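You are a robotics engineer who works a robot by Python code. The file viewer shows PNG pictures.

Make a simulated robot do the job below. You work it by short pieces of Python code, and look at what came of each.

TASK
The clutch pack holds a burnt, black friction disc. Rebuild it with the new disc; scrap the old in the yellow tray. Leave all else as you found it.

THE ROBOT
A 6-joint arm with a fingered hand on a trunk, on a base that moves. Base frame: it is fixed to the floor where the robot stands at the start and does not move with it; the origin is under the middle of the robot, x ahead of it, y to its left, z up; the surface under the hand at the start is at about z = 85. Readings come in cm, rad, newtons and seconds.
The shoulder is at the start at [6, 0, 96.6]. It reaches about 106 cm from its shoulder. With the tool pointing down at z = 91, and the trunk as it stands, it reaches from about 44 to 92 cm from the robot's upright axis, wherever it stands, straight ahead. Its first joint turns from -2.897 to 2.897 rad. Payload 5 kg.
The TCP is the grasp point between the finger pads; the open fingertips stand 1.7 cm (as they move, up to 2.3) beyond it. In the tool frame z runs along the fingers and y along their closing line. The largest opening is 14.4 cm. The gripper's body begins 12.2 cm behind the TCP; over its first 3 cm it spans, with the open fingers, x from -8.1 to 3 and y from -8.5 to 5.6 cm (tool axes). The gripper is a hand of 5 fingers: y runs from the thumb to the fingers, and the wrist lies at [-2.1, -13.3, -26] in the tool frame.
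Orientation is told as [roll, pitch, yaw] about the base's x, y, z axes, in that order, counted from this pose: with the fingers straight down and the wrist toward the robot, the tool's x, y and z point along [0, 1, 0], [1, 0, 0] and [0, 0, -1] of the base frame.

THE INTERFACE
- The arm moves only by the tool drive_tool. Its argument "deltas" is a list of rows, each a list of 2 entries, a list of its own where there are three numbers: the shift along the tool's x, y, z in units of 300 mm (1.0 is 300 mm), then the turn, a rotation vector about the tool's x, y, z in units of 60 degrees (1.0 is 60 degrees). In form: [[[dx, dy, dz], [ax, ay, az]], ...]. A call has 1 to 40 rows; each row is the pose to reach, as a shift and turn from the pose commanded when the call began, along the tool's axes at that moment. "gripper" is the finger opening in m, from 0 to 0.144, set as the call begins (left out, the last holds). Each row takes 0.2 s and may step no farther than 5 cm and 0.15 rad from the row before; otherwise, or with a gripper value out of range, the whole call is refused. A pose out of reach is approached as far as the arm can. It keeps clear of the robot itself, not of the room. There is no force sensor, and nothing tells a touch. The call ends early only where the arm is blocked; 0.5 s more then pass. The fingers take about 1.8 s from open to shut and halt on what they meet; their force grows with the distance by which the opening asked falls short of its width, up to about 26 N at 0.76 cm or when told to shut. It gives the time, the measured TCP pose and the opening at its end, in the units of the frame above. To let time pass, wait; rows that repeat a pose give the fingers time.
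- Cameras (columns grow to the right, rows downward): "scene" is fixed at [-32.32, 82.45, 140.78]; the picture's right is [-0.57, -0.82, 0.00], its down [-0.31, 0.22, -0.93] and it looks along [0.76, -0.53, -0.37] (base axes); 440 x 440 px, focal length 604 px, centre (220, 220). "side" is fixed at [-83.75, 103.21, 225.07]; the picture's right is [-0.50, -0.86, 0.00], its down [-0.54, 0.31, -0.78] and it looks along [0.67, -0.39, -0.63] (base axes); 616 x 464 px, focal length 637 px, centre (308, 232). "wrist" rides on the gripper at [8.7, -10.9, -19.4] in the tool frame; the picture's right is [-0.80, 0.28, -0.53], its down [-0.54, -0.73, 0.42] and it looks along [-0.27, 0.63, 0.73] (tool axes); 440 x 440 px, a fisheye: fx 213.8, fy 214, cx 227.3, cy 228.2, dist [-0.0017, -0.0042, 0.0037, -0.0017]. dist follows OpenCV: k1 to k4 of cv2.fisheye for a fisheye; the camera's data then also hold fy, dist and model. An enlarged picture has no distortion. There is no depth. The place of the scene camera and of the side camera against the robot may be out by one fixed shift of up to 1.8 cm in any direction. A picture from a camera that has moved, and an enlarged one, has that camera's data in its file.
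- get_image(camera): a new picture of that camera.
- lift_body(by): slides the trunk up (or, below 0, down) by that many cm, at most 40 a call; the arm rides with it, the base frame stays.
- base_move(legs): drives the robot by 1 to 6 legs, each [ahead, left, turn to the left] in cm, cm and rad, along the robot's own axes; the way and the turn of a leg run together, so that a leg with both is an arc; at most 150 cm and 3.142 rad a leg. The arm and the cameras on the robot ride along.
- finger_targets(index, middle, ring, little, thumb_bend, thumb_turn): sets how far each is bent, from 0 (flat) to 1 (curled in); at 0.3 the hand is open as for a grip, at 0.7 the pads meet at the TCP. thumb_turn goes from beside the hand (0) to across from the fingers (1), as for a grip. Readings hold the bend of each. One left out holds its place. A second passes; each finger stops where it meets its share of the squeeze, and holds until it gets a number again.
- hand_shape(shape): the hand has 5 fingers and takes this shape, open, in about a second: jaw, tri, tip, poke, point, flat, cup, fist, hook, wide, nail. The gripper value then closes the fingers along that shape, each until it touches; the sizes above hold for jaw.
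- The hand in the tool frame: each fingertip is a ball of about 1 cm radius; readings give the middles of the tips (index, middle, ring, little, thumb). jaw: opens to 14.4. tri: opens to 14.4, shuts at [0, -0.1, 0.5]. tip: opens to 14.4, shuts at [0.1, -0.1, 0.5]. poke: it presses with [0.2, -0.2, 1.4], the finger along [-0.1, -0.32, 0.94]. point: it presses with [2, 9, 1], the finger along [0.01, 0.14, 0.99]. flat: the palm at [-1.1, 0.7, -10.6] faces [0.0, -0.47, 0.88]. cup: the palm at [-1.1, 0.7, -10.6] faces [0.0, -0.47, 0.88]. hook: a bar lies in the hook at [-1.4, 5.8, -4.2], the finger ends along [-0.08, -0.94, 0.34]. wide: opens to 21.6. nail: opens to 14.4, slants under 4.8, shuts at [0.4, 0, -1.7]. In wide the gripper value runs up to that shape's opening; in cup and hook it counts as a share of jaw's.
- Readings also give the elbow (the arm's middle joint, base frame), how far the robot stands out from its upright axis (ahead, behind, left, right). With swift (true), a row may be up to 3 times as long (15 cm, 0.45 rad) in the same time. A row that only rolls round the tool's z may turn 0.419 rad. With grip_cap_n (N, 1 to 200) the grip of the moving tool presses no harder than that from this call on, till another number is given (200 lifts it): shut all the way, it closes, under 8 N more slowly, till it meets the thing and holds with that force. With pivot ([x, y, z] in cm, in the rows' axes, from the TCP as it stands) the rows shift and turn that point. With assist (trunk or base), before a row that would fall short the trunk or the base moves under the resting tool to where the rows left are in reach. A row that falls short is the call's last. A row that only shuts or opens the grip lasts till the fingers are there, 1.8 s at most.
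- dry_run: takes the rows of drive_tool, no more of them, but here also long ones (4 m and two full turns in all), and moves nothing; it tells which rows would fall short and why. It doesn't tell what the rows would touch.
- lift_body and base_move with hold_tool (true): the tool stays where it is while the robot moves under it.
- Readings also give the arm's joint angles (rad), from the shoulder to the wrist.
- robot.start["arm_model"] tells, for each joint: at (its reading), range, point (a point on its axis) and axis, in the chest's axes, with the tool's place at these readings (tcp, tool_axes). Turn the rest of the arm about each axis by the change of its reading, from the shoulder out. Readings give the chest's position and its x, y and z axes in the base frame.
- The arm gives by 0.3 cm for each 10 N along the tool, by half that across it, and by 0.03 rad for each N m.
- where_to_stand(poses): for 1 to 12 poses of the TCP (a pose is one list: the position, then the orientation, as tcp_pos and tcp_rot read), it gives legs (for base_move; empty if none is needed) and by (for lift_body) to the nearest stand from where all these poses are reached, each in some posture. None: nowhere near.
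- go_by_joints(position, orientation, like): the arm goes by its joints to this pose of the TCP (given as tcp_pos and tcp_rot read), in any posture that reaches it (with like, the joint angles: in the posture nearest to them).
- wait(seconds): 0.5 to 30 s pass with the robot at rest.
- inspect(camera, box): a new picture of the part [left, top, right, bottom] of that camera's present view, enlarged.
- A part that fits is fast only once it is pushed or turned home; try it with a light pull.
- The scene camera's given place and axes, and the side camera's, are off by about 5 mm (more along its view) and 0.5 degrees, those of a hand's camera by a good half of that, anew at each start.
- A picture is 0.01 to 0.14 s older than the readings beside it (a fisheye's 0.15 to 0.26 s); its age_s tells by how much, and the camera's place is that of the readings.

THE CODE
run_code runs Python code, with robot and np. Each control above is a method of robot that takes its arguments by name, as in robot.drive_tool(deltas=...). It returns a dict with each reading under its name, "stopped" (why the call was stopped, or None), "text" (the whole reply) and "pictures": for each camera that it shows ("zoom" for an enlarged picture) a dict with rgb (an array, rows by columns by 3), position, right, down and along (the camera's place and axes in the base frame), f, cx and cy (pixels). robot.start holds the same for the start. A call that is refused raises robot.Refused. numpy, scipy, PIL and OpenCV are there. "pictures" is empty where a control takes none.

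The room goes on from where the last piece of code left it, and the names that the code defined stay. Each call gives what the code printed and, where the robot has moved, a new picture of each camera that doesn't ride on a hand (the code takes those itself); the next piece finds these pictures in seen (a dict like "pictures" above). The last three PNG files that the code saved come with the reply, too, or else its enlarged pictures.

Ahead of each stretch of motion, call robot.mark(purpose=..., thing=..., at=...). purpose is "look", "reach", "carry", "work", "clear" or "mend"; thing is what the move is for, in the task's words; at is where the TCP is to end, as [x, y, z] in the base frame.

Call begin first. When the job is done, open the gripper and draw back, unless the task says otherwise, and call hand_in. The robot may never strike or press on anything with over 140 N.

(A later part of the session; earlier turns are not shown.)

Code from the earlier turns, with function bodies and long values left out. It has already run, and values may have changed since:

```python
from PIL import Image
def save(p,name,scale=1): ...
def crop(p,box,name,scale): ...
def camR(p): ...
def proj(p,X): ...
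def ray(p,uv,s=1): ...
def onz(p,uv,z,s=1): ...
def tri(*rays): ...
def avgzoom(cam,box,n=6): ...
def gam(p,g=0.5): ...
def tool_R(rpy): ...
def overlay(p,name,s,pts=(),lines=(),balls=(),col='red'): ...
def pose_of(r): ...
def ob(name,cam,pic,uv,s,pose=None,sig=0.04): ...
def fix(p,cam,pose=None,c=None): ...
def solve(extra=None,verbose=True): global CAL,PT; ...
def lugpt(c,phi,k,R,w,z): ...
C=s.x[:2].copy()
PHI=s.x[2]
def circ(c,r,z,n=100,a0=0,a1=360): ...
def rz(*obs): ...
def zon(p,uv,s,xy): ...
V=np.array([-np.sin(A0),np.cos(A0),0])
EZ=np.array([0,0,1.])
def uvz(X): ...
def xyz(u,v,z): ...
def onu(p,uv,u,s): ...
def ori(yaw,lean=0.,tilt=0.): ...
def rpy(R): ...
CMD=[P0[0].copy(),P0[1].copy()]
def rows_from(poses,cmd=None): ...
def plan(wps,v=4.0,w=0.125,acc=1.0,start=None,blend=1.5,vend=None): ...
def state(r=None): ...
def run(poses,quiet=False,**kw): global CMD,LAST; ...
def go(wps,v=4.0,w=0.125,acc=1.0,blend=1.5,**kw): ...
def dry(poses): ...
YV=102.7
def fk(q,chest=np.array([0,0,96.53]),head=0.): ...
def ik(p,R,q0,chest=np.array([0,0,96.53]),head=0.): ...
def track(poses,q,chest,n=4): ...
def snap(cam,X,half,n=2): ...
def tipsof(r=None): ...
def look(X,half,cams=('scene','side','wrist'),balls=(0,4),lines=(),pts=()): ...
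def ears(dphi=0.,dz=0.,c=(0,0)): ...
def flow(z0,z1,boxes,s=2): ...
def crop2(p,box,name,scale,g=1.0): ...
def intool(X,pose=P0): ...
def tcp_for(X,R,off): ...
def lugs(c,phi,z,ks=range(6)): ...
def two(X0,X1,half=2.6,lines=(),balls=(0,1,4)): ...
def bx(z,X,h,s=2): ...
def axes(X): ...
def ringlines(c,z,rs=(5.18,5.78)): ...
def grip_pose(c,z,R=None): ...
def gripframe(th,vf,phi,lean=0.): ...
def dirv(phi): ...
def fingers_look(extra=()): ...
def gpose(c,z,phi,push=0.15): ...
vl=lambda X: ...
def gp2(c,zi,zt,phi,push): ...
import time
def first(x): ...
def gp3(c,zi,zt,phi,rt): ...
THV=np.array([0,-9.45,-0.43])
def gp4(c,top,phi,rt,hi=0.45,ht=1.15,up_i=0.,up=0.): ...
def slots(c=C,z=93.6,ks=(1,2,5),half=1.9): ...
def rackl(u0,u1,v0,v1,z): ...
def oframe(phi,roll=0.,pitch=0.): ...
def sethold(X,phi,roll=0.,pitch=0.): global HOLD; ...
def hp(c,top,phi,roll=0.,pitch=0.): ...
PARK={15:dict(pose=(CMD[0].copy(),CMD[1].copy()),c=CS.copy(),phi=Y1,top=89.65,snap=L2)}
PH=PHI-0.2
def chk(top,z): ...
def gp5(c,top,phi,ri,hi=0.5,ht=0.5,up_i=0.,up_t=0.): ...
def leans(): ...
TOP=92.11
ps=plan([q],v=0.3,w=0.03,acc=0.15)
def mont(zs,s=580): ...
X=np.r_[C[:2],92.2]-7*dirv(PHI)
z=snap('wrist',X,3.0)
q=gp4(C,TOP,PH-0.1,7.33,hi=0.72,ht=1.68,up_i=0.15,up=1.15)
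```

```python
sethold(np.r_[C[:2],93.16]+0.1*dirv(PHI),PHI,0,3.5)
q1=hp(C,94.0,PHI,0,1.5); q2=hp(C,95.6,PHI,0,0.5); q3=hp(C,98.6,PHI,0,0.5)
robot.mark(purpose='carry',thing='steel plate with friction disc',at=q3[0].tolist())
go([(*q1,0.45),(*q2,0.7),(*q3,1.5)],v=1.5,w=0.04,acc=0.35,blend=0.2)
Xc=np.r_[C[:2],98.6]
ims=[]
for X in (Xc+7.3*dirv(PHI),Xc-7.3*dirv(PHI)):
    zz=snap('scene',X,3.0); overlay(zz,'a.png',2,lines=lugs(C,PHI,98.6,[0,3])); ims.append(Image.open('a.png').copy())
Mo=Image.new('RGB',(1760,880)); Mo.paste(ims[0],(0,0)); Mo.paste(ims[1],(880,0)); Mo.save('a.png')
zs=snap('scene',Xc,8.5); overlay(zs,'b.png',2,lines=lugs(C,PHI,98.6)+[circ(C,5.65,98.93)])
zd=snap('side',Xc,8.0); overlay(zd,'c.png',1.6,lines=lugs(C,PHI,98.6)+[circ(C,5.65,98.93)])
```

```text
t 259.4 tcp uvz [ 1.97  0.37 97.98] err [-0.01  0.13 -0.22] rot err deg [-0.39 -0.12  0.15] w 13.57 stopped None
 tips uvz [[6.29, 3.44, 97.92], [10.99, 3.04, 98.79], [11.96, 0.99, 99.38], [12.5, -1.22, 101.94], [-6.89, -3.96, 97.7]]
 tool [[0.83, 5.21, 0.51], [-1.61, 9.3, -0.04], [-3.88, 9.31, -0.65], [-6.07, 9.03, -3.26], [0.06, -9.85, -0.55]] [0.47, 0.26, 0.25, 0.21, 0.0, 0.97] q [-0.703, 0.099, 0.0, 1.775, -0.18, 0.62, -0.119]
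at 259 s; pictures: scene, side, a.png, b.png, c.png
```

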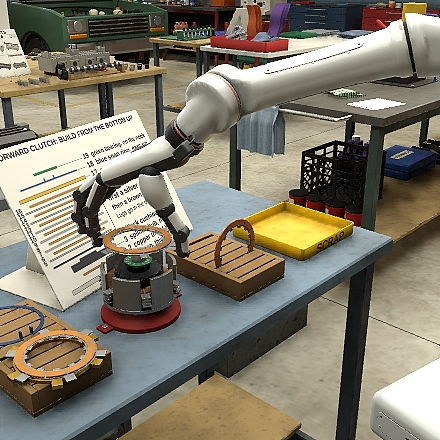

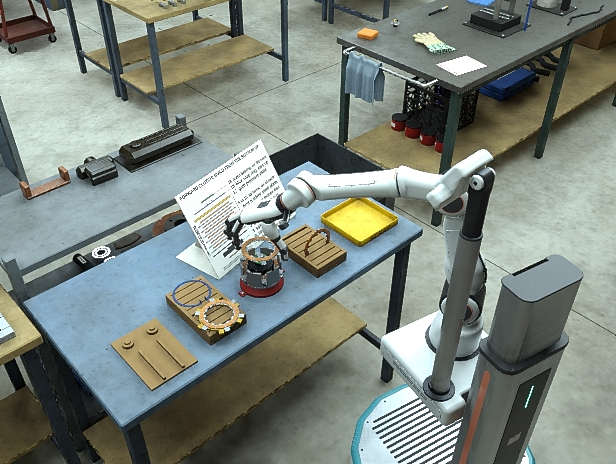

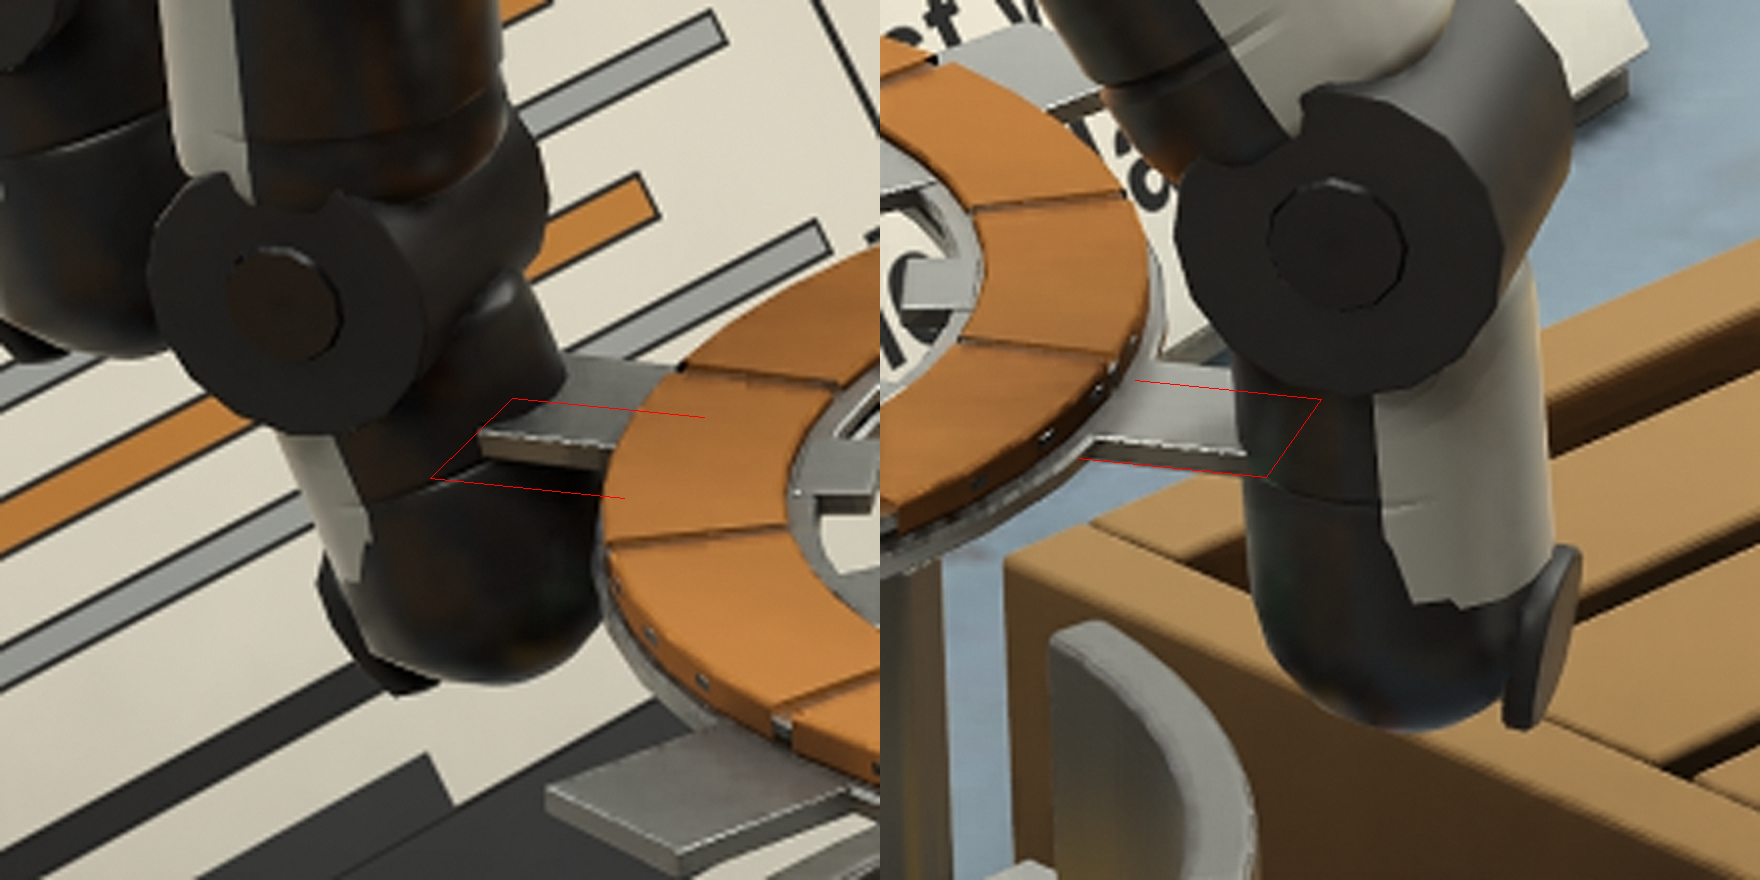

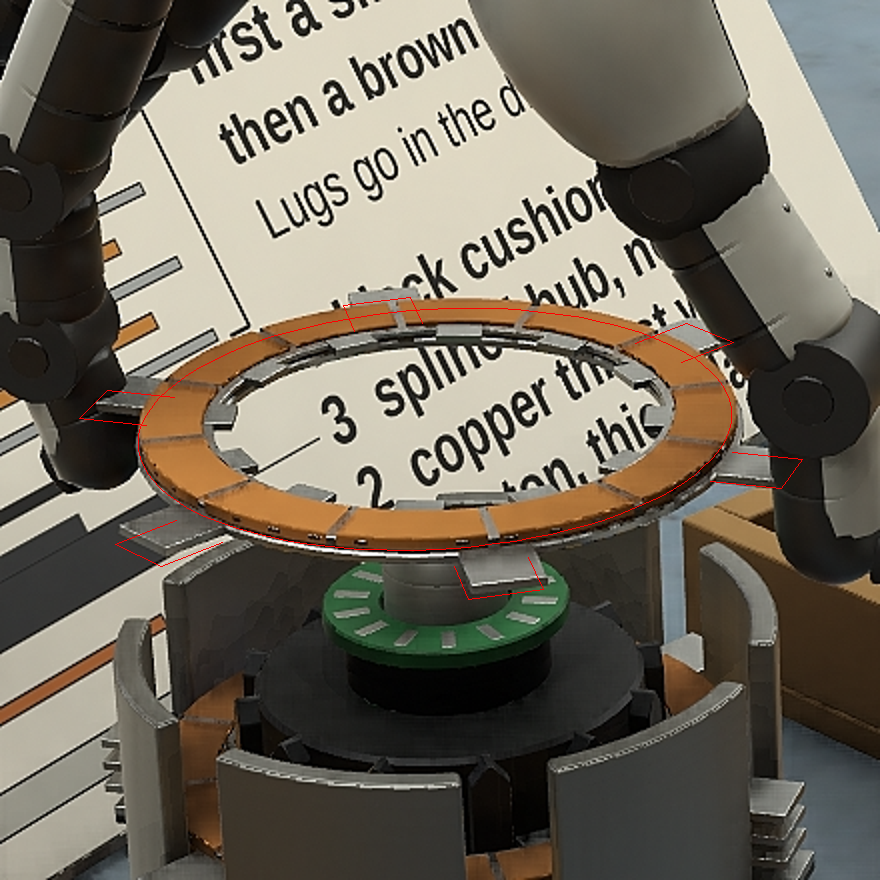

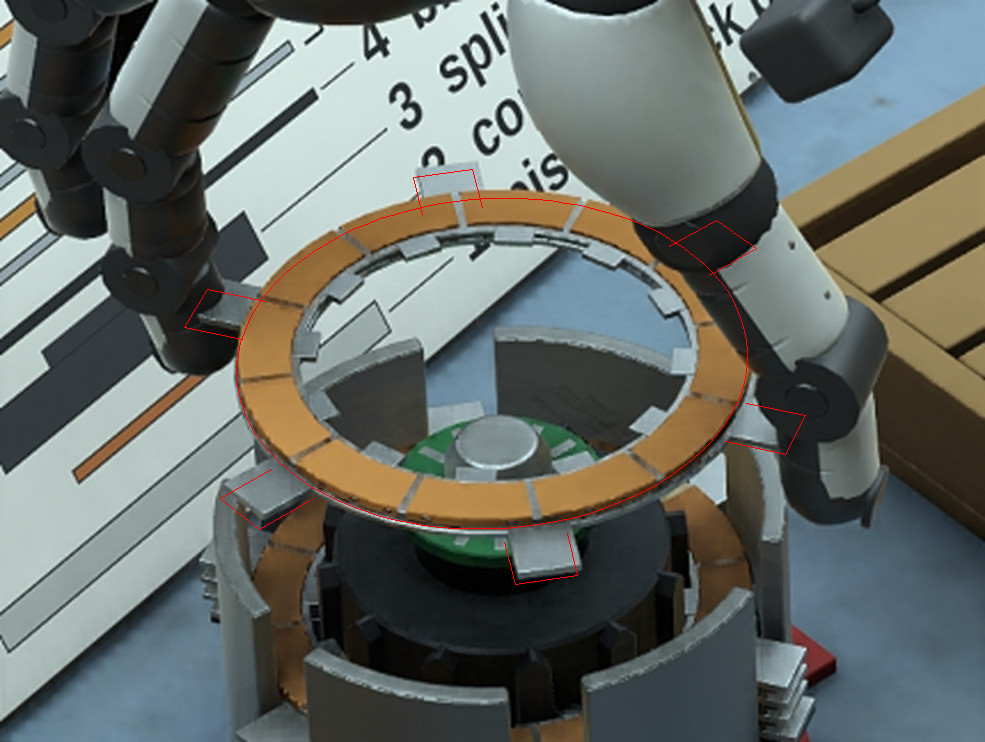

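```python
sethold(np.r_[C[:2],98.8]-0.08*dirv(PHI),PHI,0,0.9)
Y2=YV-14; CS2=xyz(-6.1,21.2)
qa=hp(xyz(-4.5,15.5),98.4,PHI+0.8*(Y2-PHI)); qb=hp(CS2,95.0,Y2); qc=hp(CS2,91.4,Y2)
robot.mark(purpose='carry',thing='steel plate with friction disc',at=qc[0].tolist())
ps=plan([qa,qb,(*qc,2.0)],v=3.5,w=0.11,acc=0.7,blend=1.5); print(len(ps)); dry(ps)
run(ps)
Xc=np.r_[CS2[:2],91.4]
L=lugs(CS2,Y2,91.4)+[circ(CS2,5.65,91.73)]
zs=snap('scene',Xc,9.5); overlay(zs,'a.png',2,lines=L,balls=[(x,1) for x in tipsof()[[0,4]]])
zd=snap('side',Xc,9.0); overlay(zd,'b.png',1.6,lines=L,balls=[(x,1) for x in tipsof()[[0,4]]])
```

```text
Traceback (most recent call last):
  File "code152", line 2, in <module>
    Y2=YV-14; CS2=xyz(-6.1,21.2)
                  ~~~^^^^^^^^^^^
TypeError: xyz() missing 1 required positional argument: 'z'
at 259 s; pictures: none, as the robot has not moved
```

```python
Y2=YV-14; CS2=xyz(-6.1,21.2,0)
qa=hp(xyz(-4.5,15.5,0),98.4,PHI+0.8*(Y2-PHI)); qb=hp(CS2,95.0,Y2); qc=hp(CS2,91.4,Y2)
robot.mark(purpose='carry',thing='steel plate with friction disc',at=qc[0].tolist())
ps=plan([qa,qb,(*qc,2.0)],v=3.5,w=0.11,acc=0.7,blend=1.5); print(len(ps)); dry(ps)
run(ps)
Xc=np.r_[CS2[:2],91.4]
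L=lugs(CS2,Y2,91.4)+[circ(CS2,5.65,91.73)]
zs=snap('scene',Xc,9.5); overlay(zs,'a.png',2,lines=L,balls=[(x,1) for x in tipsof()[[0,4]]])
zd=snap('side',Xc,9.0); overlay(zd,'b.png',1.6,lines=L,balls=[(x,1) for x in tipsof()[[0,4]]])
```

```text
14
every row is in reach
fingertips at the last pose, as now bent (base frame): [[40.8, 68.3, 90.4], [43.7, 72.2, 91.2], [45.9, 71.9, 91.8], [48.1, 71.2, 94.5], [40.3, 53.3, 90.4]]
t 262.6 tcp uvz [-5.02 23.01 90.55] err [-0.06  0.01 -0.22] rot err deg [-0.27 -0.1  -0.15] w 13.56 stopped None
 tips uvz [[-4.25, 28.25, 90.41], [-0.72, 31.38, 91.24], [1.44, 30.67, 91.85], [3.4, 29.58, 94.42], [-8.01, 13.61, 90.4]]
 tool [[0.83, 5.21, 0.51], [-1.61, 9.3, -0.04], [-3.88, 9.31, -0.65], [-6.07, 9.03, -3.26], [0.06, -9.85, -0.55]] [0.47, 0.26, 0.25, 0.21, 0.0, 0.97] q [-0.922, 0.48, 0.0, 1.44, 0.394, 0.785, -1.138]
at 263 s; pictures: scene, side, a.png, b.png
```

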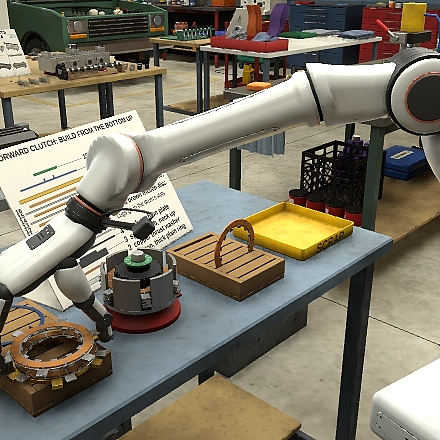

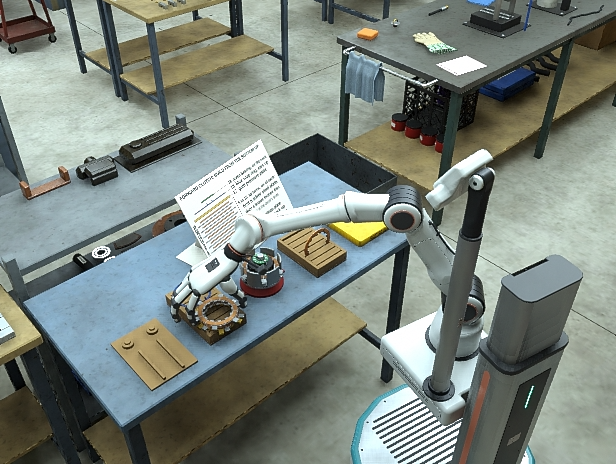

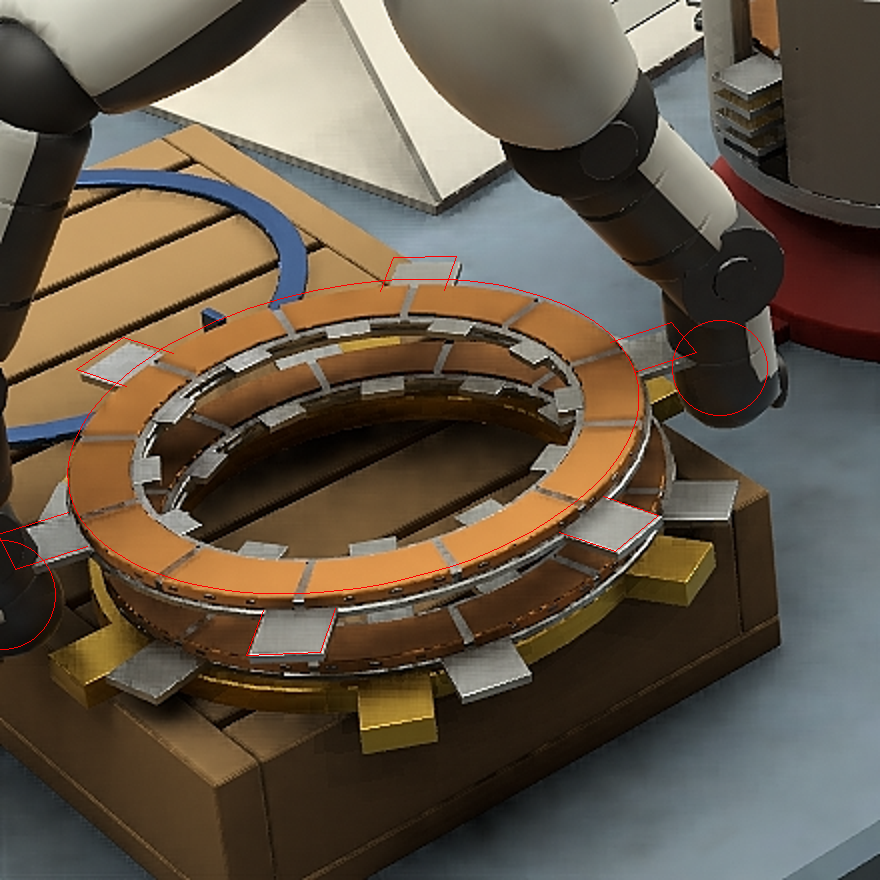

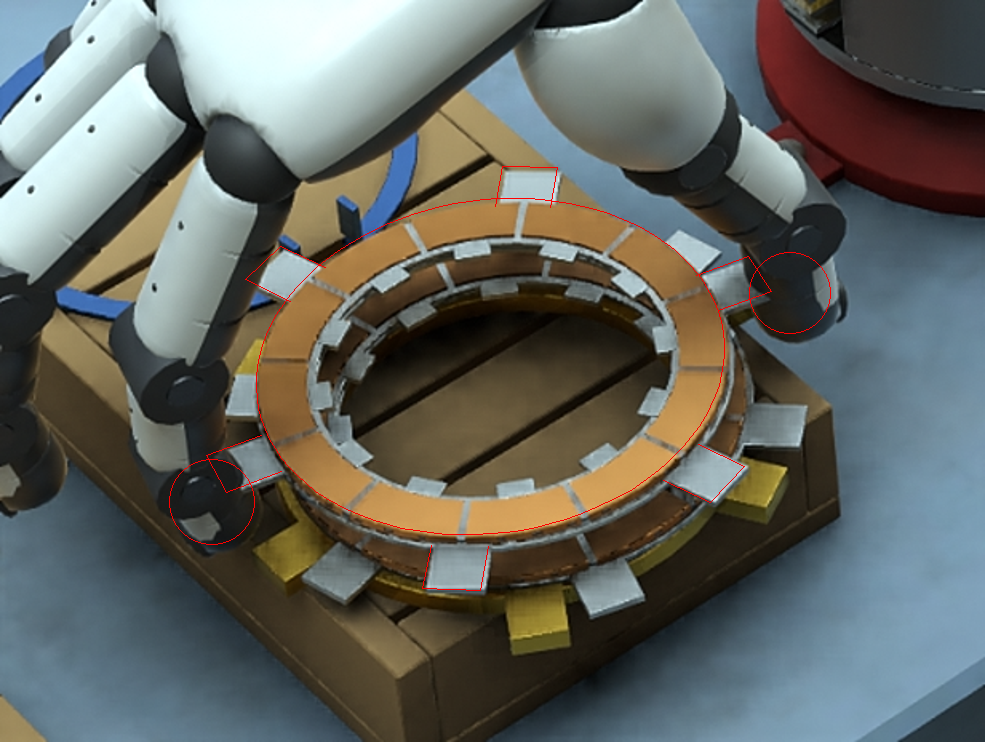

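```python
qd=hp(CS2,90.08,Y2)
robot.mark(purpose='carry',thing='steel plate with friction disc',at=qd[0].tolist())
go([qd],v=0.5,acc=0.25)
PARK[13]=dict(pose=[CMD[0].copy(),CMD[1].copy()],hold=HOLD,c=CS2,yaw=Y2,top=90.15)
p1=CMD[0]-0.7*dirv(Y2)
robot.mark(purpose='clear',thing='steel plate with friction disc',at=(p1+2.2*EZ).tolist())
run([tuple(CMD)]*4+plan([(p1,CMD[1],0.5),(p1+2.2*EZ,CMD[1],1.2)],acc=0.5,blend=0.15),gripper=0.172)
Xc=np.r_[CS2[:2],90.15]
L=lugs(CS2,Y2,90.15)+[circ(CS2,5.65,90.48)]
zs=snap('scene',Xc,9.5); overlay(zs,'a.png',2,lines=L)
zd=snap('side',Xc,9.0); overlay(zd,'b.png',1.6,lines=L)
```

```text
t 263.6 tcp uvz [-5.01 23.13 89.22] err [-0.07 -0.11 -0.21] rot err deg [-0.18 -0.19  0.02] w 13.56 stopped None
 tips uvz [[-4.23, 28.37, 89.07], [-0.68, 31.49, 89.89], [1.47, 30.78, 90.49], [3.43, 29.68, 93.07], [-8.04, 13.74, 89.09]]
 tool [[0.83, 5.21, 0.51], [-1.61, 9.3, -0.04], [-3.88, 9.31, -0.65], [-6.07, 9.03, -3.26], [0.06, -9.85, -0.55]] [0.47, 0.26, 0.25, 0.21, 0.0, 0.97] q [-0.922, 0.492, 0.0, 1.454, 0.421, 0.763, -1.155]
t 266.6 tcp uvz [-5.11 22.43 91.51] err [-0.14 -0.08 -0.3 ] rot err deg [-0.2  -0.06  0.02] w 17.3 stopped None
 tips uvz [[-3.13, 31.79, 92.64], [-0.77, 31.01, 92.45], [1.55, 30.4, 93.1], [3.42, 29.18, 95.75], [-8.01, 13.1, 91.42]]
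 tool [[0.93, 9.58, -0.46], [-1.55, 9.53, -0.28], [-3.95, 9.7, -0.92], [-6.09, 9.28, -3.61], [-0.04, -9.75, -0.59]] [0.26, 0.25, 0.24, 0.17, 0.0, 1.0] q [-0.915, 0.461, 0.0, 1.449, 0.387, 0.801, -1.14]
at 267 s; pictures: scene, side, a.png, b.png
```

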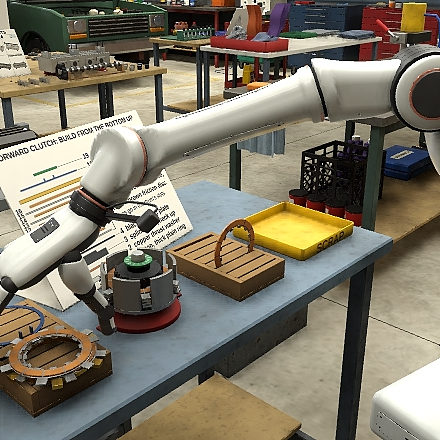

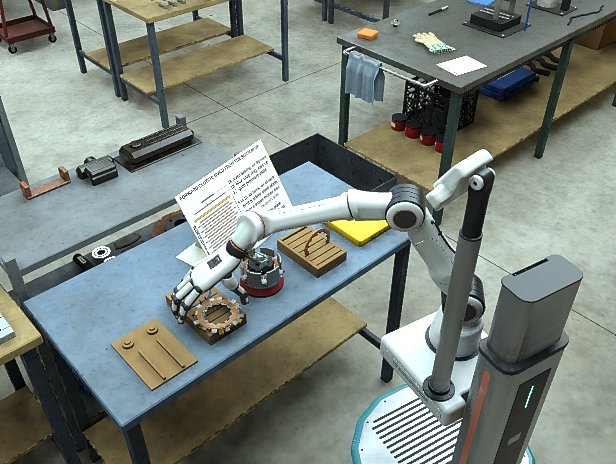

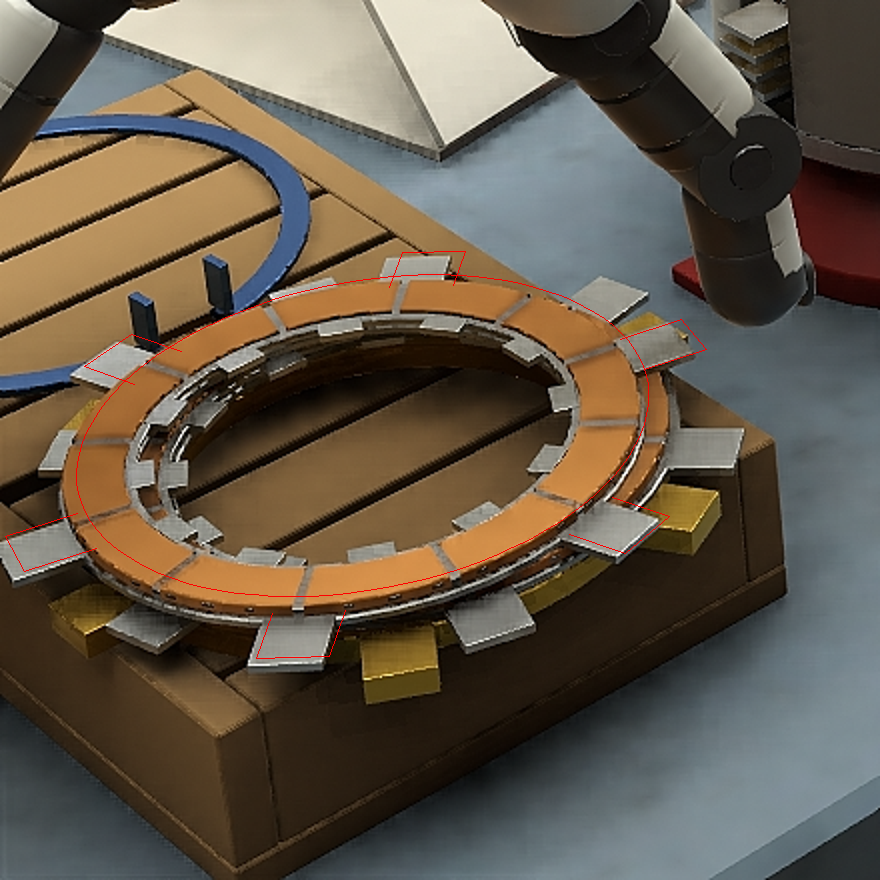

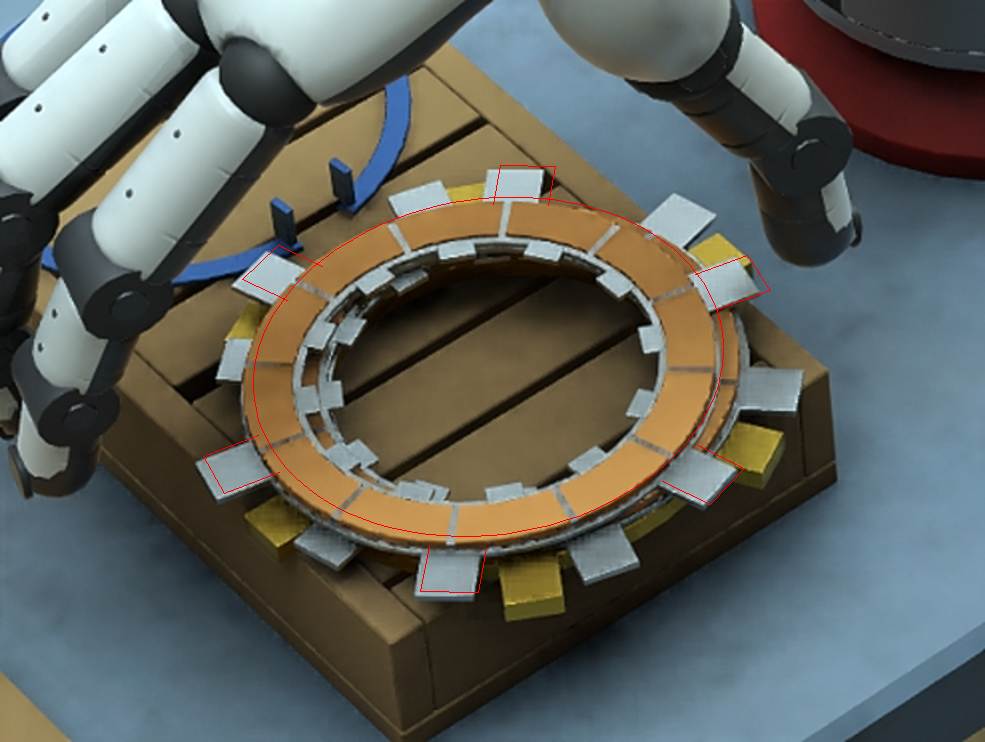

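```python
TOP=91.6
qg=gp4(C,TOP,PH-0.1,8.1,hi=0.84,ht=1.0)
qh=gp4(C,TOP,PH-0.1,8.6,hi=0.84,ht=1.0)
up=lambda q,dz:(q[0]+dz*EZ,q[1])
robot.mark(purpose='reach',thing='steel plate with friction disc',at=qg[0].tolist())
w0=(CMD[0]+4.5*EZ-1.5*V,CMD[1])
ps=plan([w0,up(qh,6.2),(*up(qh,1.0),2.0),(*qg,0.7)],v=4.0,w=0.12,acc=1.0,blend=0.9); print(len(ps))
TH=np.array([uvz(p+R@THV) for p,R in ps]); print(np.c_[TH,np.hypot(TH[:,0],TH[:,1])].round(1))
run(ps,gripper=0.165)
chk(TOP,92.0)
```

```text
16
[[-8.1 13.1 91.5 15.4]
 [-8.1 12.7 92.9 15. ]
 [-8.1 11.9 95.  14.4]
 [-8.2  9.9 95.6 12.8]
 [-8.3  7.4 95.8 11.1]
 [-8.3  5.1 96.   9.7]
 [-8.2  2.8 96.2  8.7]
 [-8.1  0.6 96.4  8.1]
 [-7.9 -1.5 96.5  8.1]
 [-7.7 -3.2 96.7  8.3]
 [-7.5 -4.1 96.4  8.6]
 [-7.5 -4.3 94.8  8.6]
 [-7.5 -4.3 92.9  8.6]
 [-7.4 -4.2 91.7  8.5]
 [-7.2 -4.1 91.1  8.3]
 [-7.  -4.  90.6  8.1]]
t 270.2 tcp uvz [ 1.49  0.26 91.26] err [-0.05 -0.07 -0.41] rot err deg [-0.27 -0.03 -0.01] w 16.56 stopped None
 tips uvz [[9.29, 5.08, 92.09], [10.51, 3.0, 92.03], [11.42, 0.97, 92.55], [12.02, -1.35, 95.31], [-6.86, -3.93, 91.0]]
 tool [[0.82, 9.17, -0.15], [-1.58, 9.33, -0.09], [-3.8, 9.27, -0.63], [-6.13, 8.98, -3.43], [-0.02, -9.33, -0.43]] [0.27, 0.26, 0.25, 0.21, 0.07, 0.98] q [-0.705, 0.145, 0.0, 1.89, -0.141, 0.447, -0.068]
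at 270 s; pictures: scene, side, a.png, b.png
```

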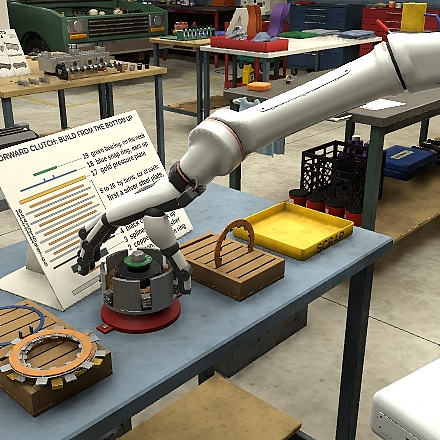

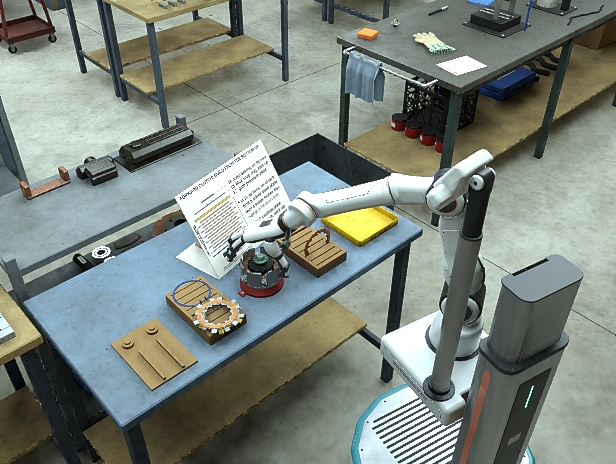

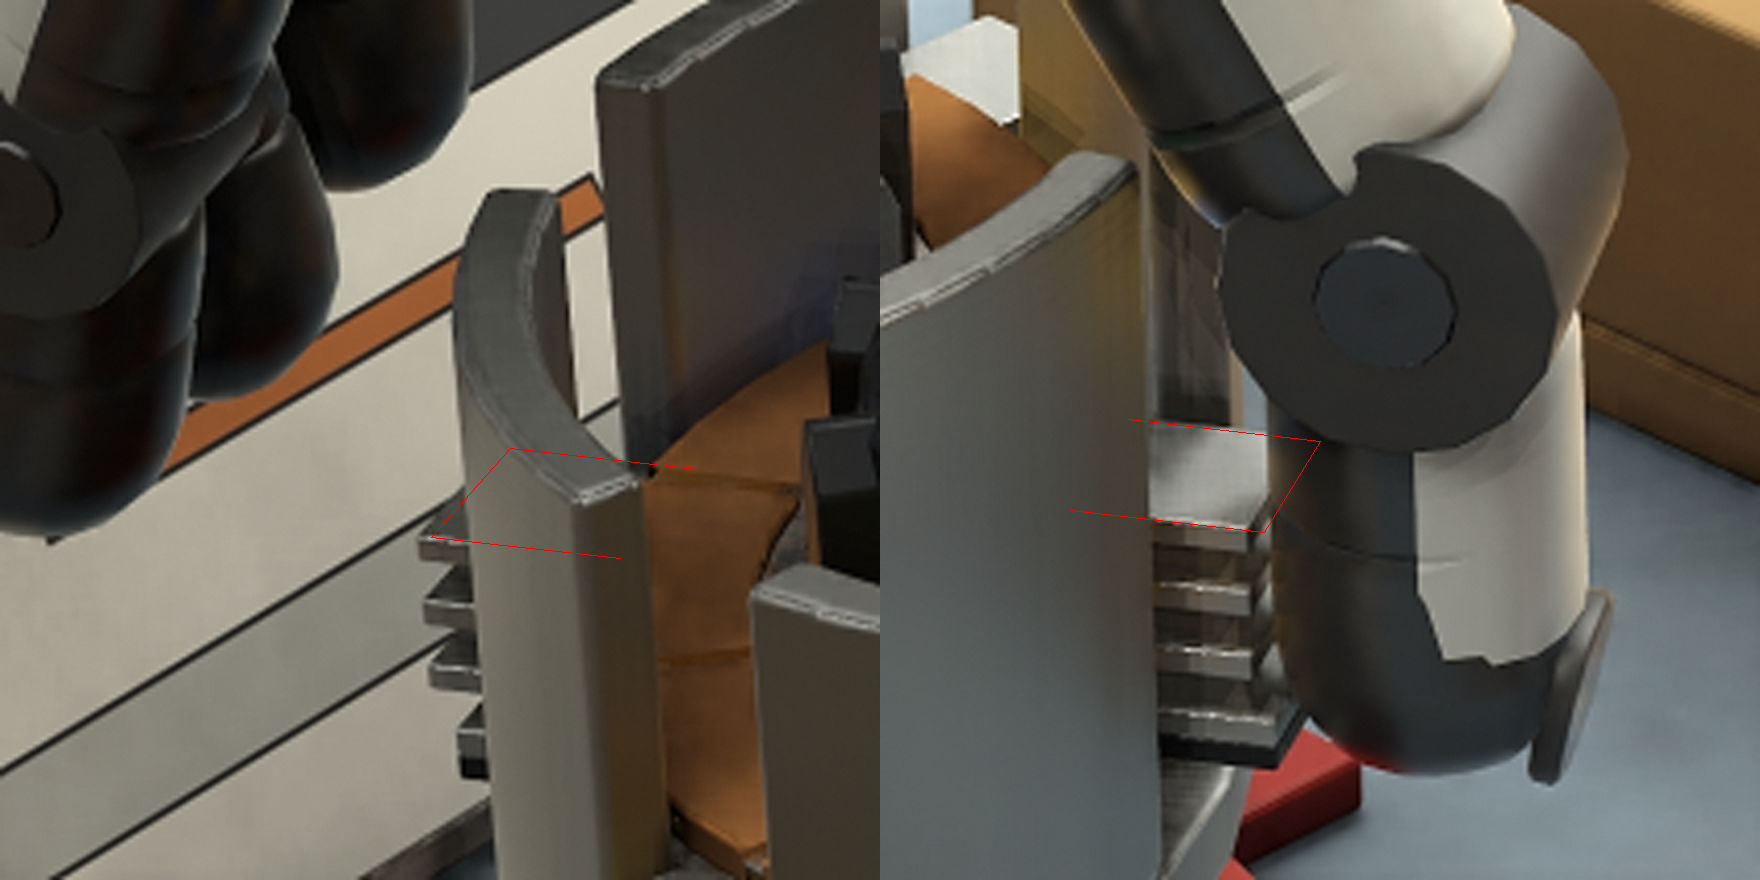

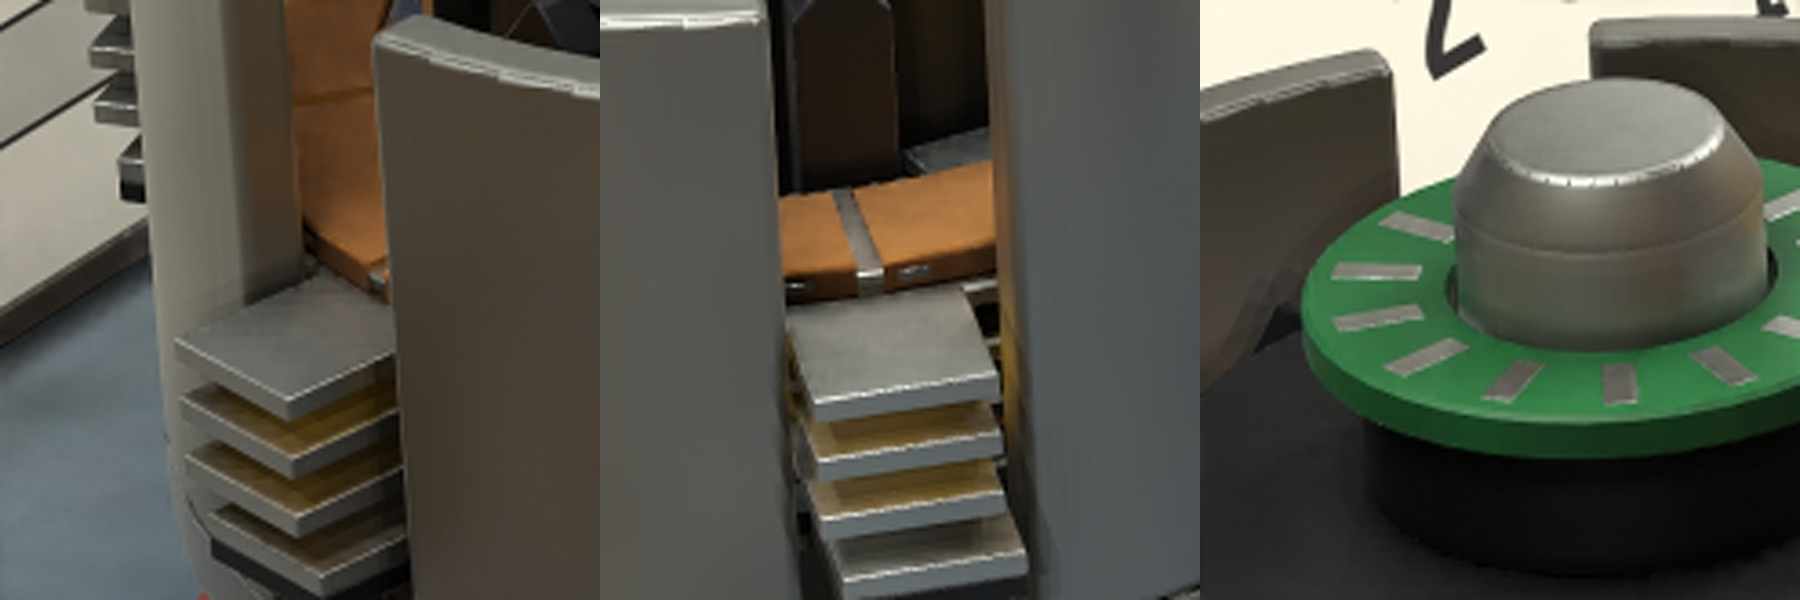

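```python
LAST=robot.finger_targets(index=0.437); state()
snap('scene',np.r_[C,93],3,n=1); time.sleep(1)
chk(TOP,92.0)
```

```text
t 271.4 tcp uvz [ 1.63  0.29 91.12] err [-0.19 -0.1  -0.27] rot err deg [-0.29  0.02  0.17] w 14.04 stopped None
 tips uvz [[6.6, 3.77, 90.97], [10.66, 3.01, 91.9], [11.56, 0.97, 92.42], [12.15, -1.35, 95.18], [-6.89, -3.95, 90.73]]
 tool [[0.9, 5.97, 0.6], [-1.58, 9.33, -0.09], [-3.8, 9.27, -0.63], [-6.13, 8.98, -3.43], [-0.02, -9.52, -0.32]] [0.42, 0.26, 0.25, 0.21, 0.04, 0.98] q [-0.705, 0.147, 0.0, 1.888, -0.141, 0.442, -0.065]
at 271 s; pictures: scene, side, a.png, b.png
```

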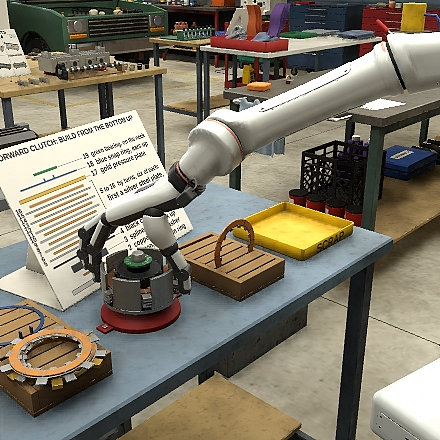

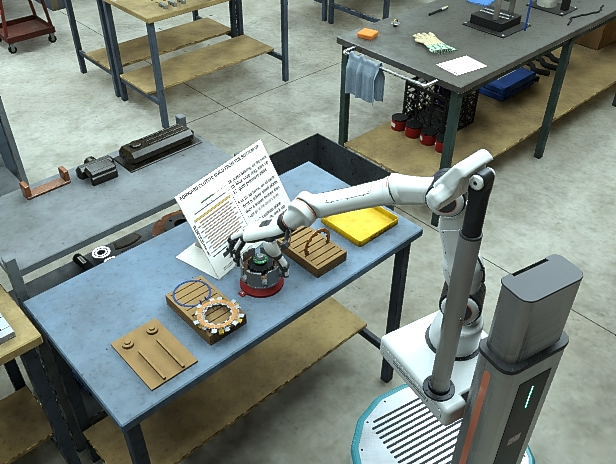

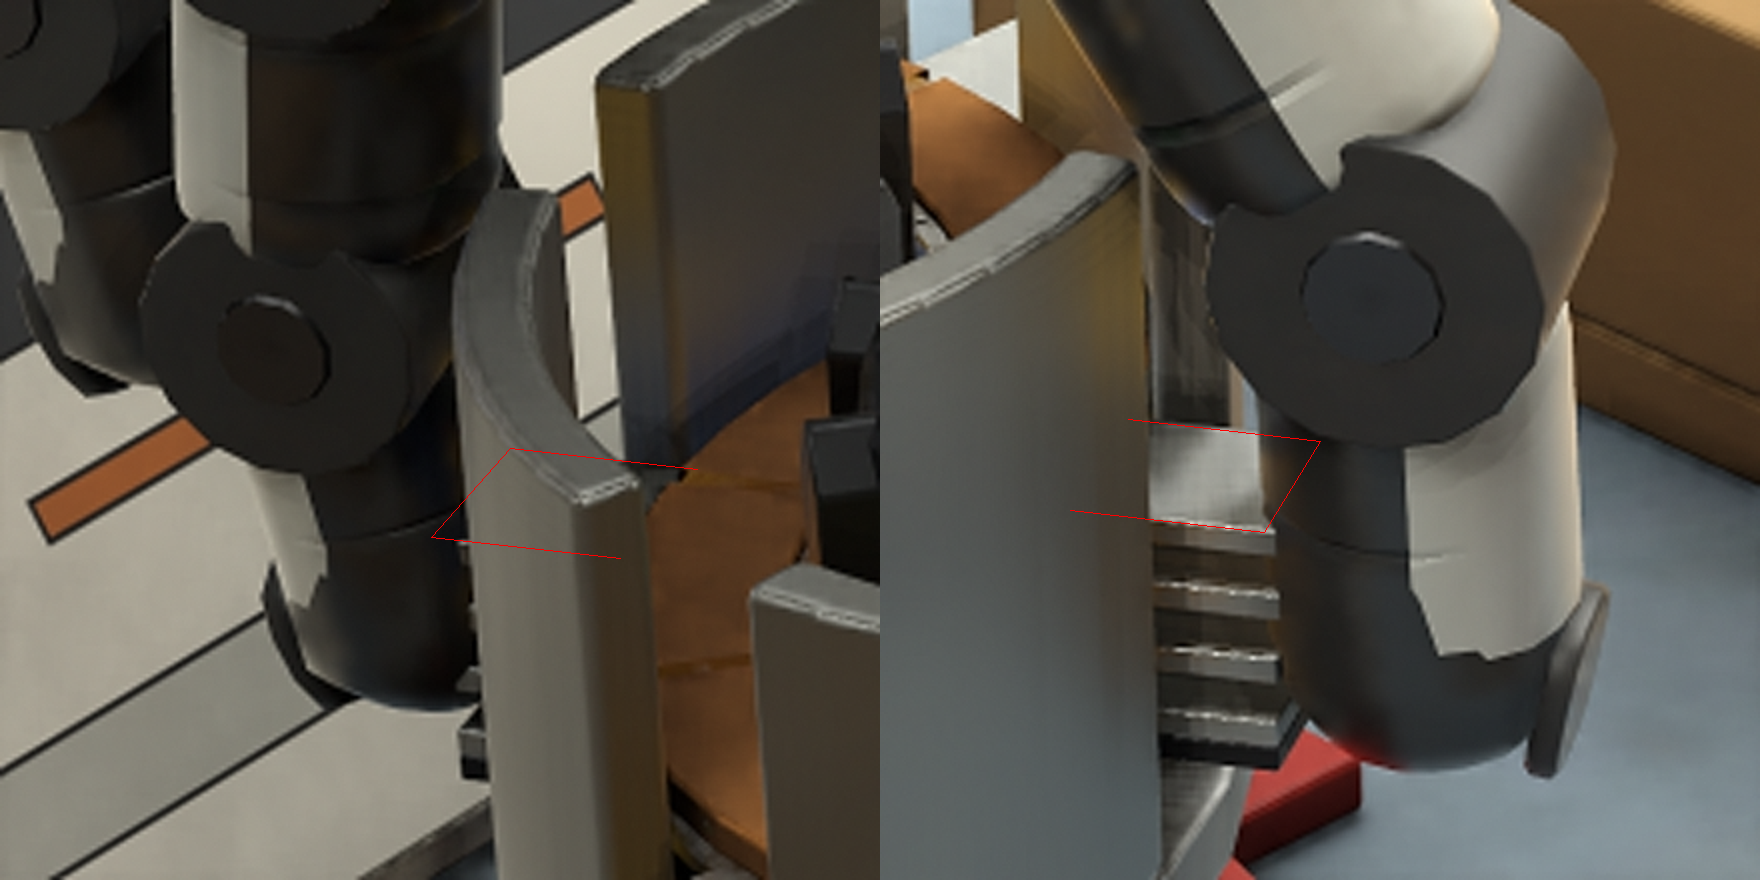

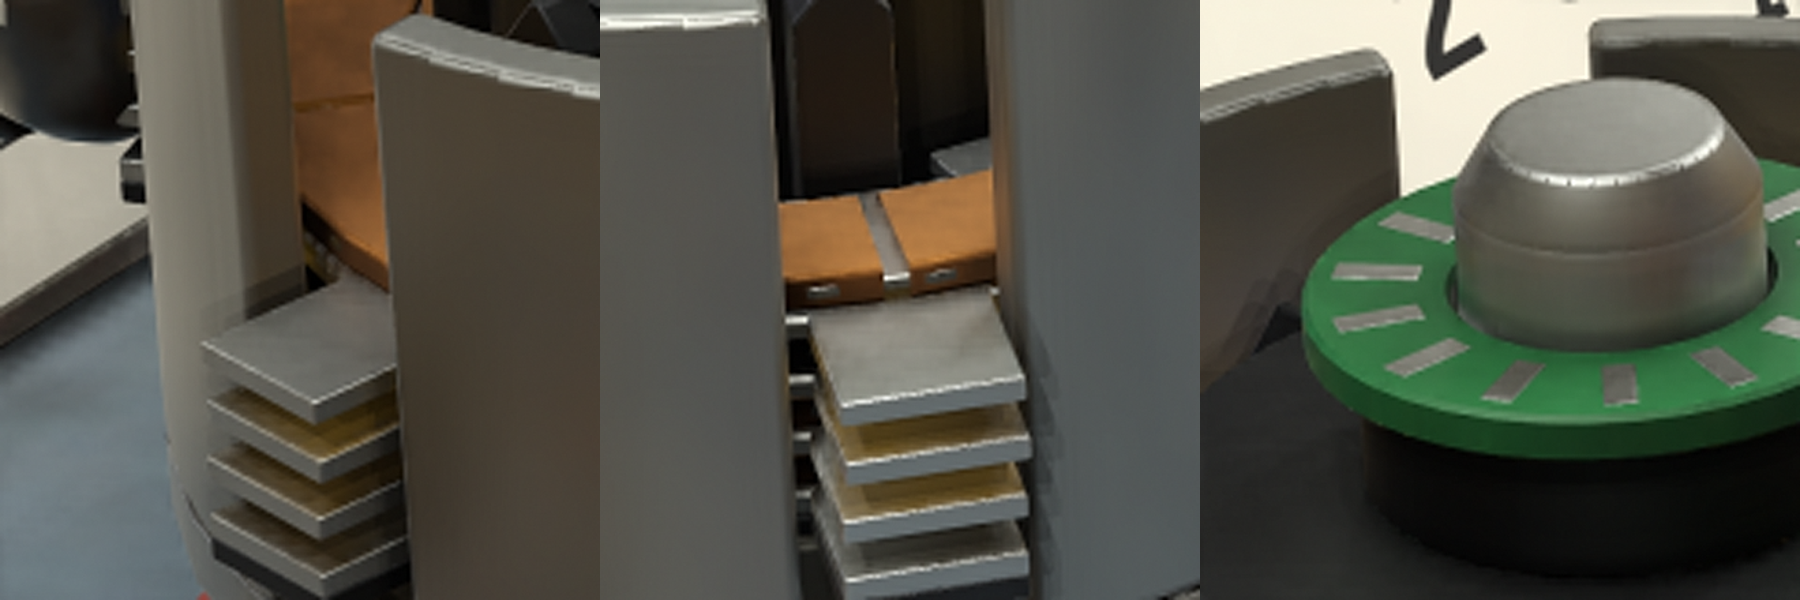

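```python
q1=gp4(C,TOP,PH-0.1,8.25,hi=0.84,ht=1.0,up_i=0.15)
q=gp4(C,TOP,PH-0.1,8.22,hi=0.84,ht=1.3,up_i=0.95)
robot.mark(purpose='carry',thing='steel plate with friction disc',at=q[0].tolist())
go([q1,q],v=0.3,w=0.025,acc=0.2,blend=0.05)
chk(TOP,92.0)
```

```text
t 272.9 tcp uvz [ 1.49  0.27 91.37] err [-0.13 -0.12 -0.07] rot err deg [ 0.1  -0.12  0.27] w 14.1 stopped None
 tips uvz [[6.57, 3.82, 91.74], [10.44, 2.93, 92.9], [11.3, 0.87, 93.41], [11.69, -1.55, 96.12], [-6.94, -3.84, 90.31]]
 tool [[0.93, 6.11, 0.59], [-1.58, 9.33, -0.09], [-3.8, 9.27, -0.63], [-6.13, 8.98, -3.43], [0.04, -9.43, -0.41]] [0.42, 0.26, 0.25, 0.21, 0.05, 0.98] q [-0.707, 0.103, 0.0, 1.969, -0.131, 0.309, -0.003]
at 273 s; pictures: scene, side, a.png, b.png
```

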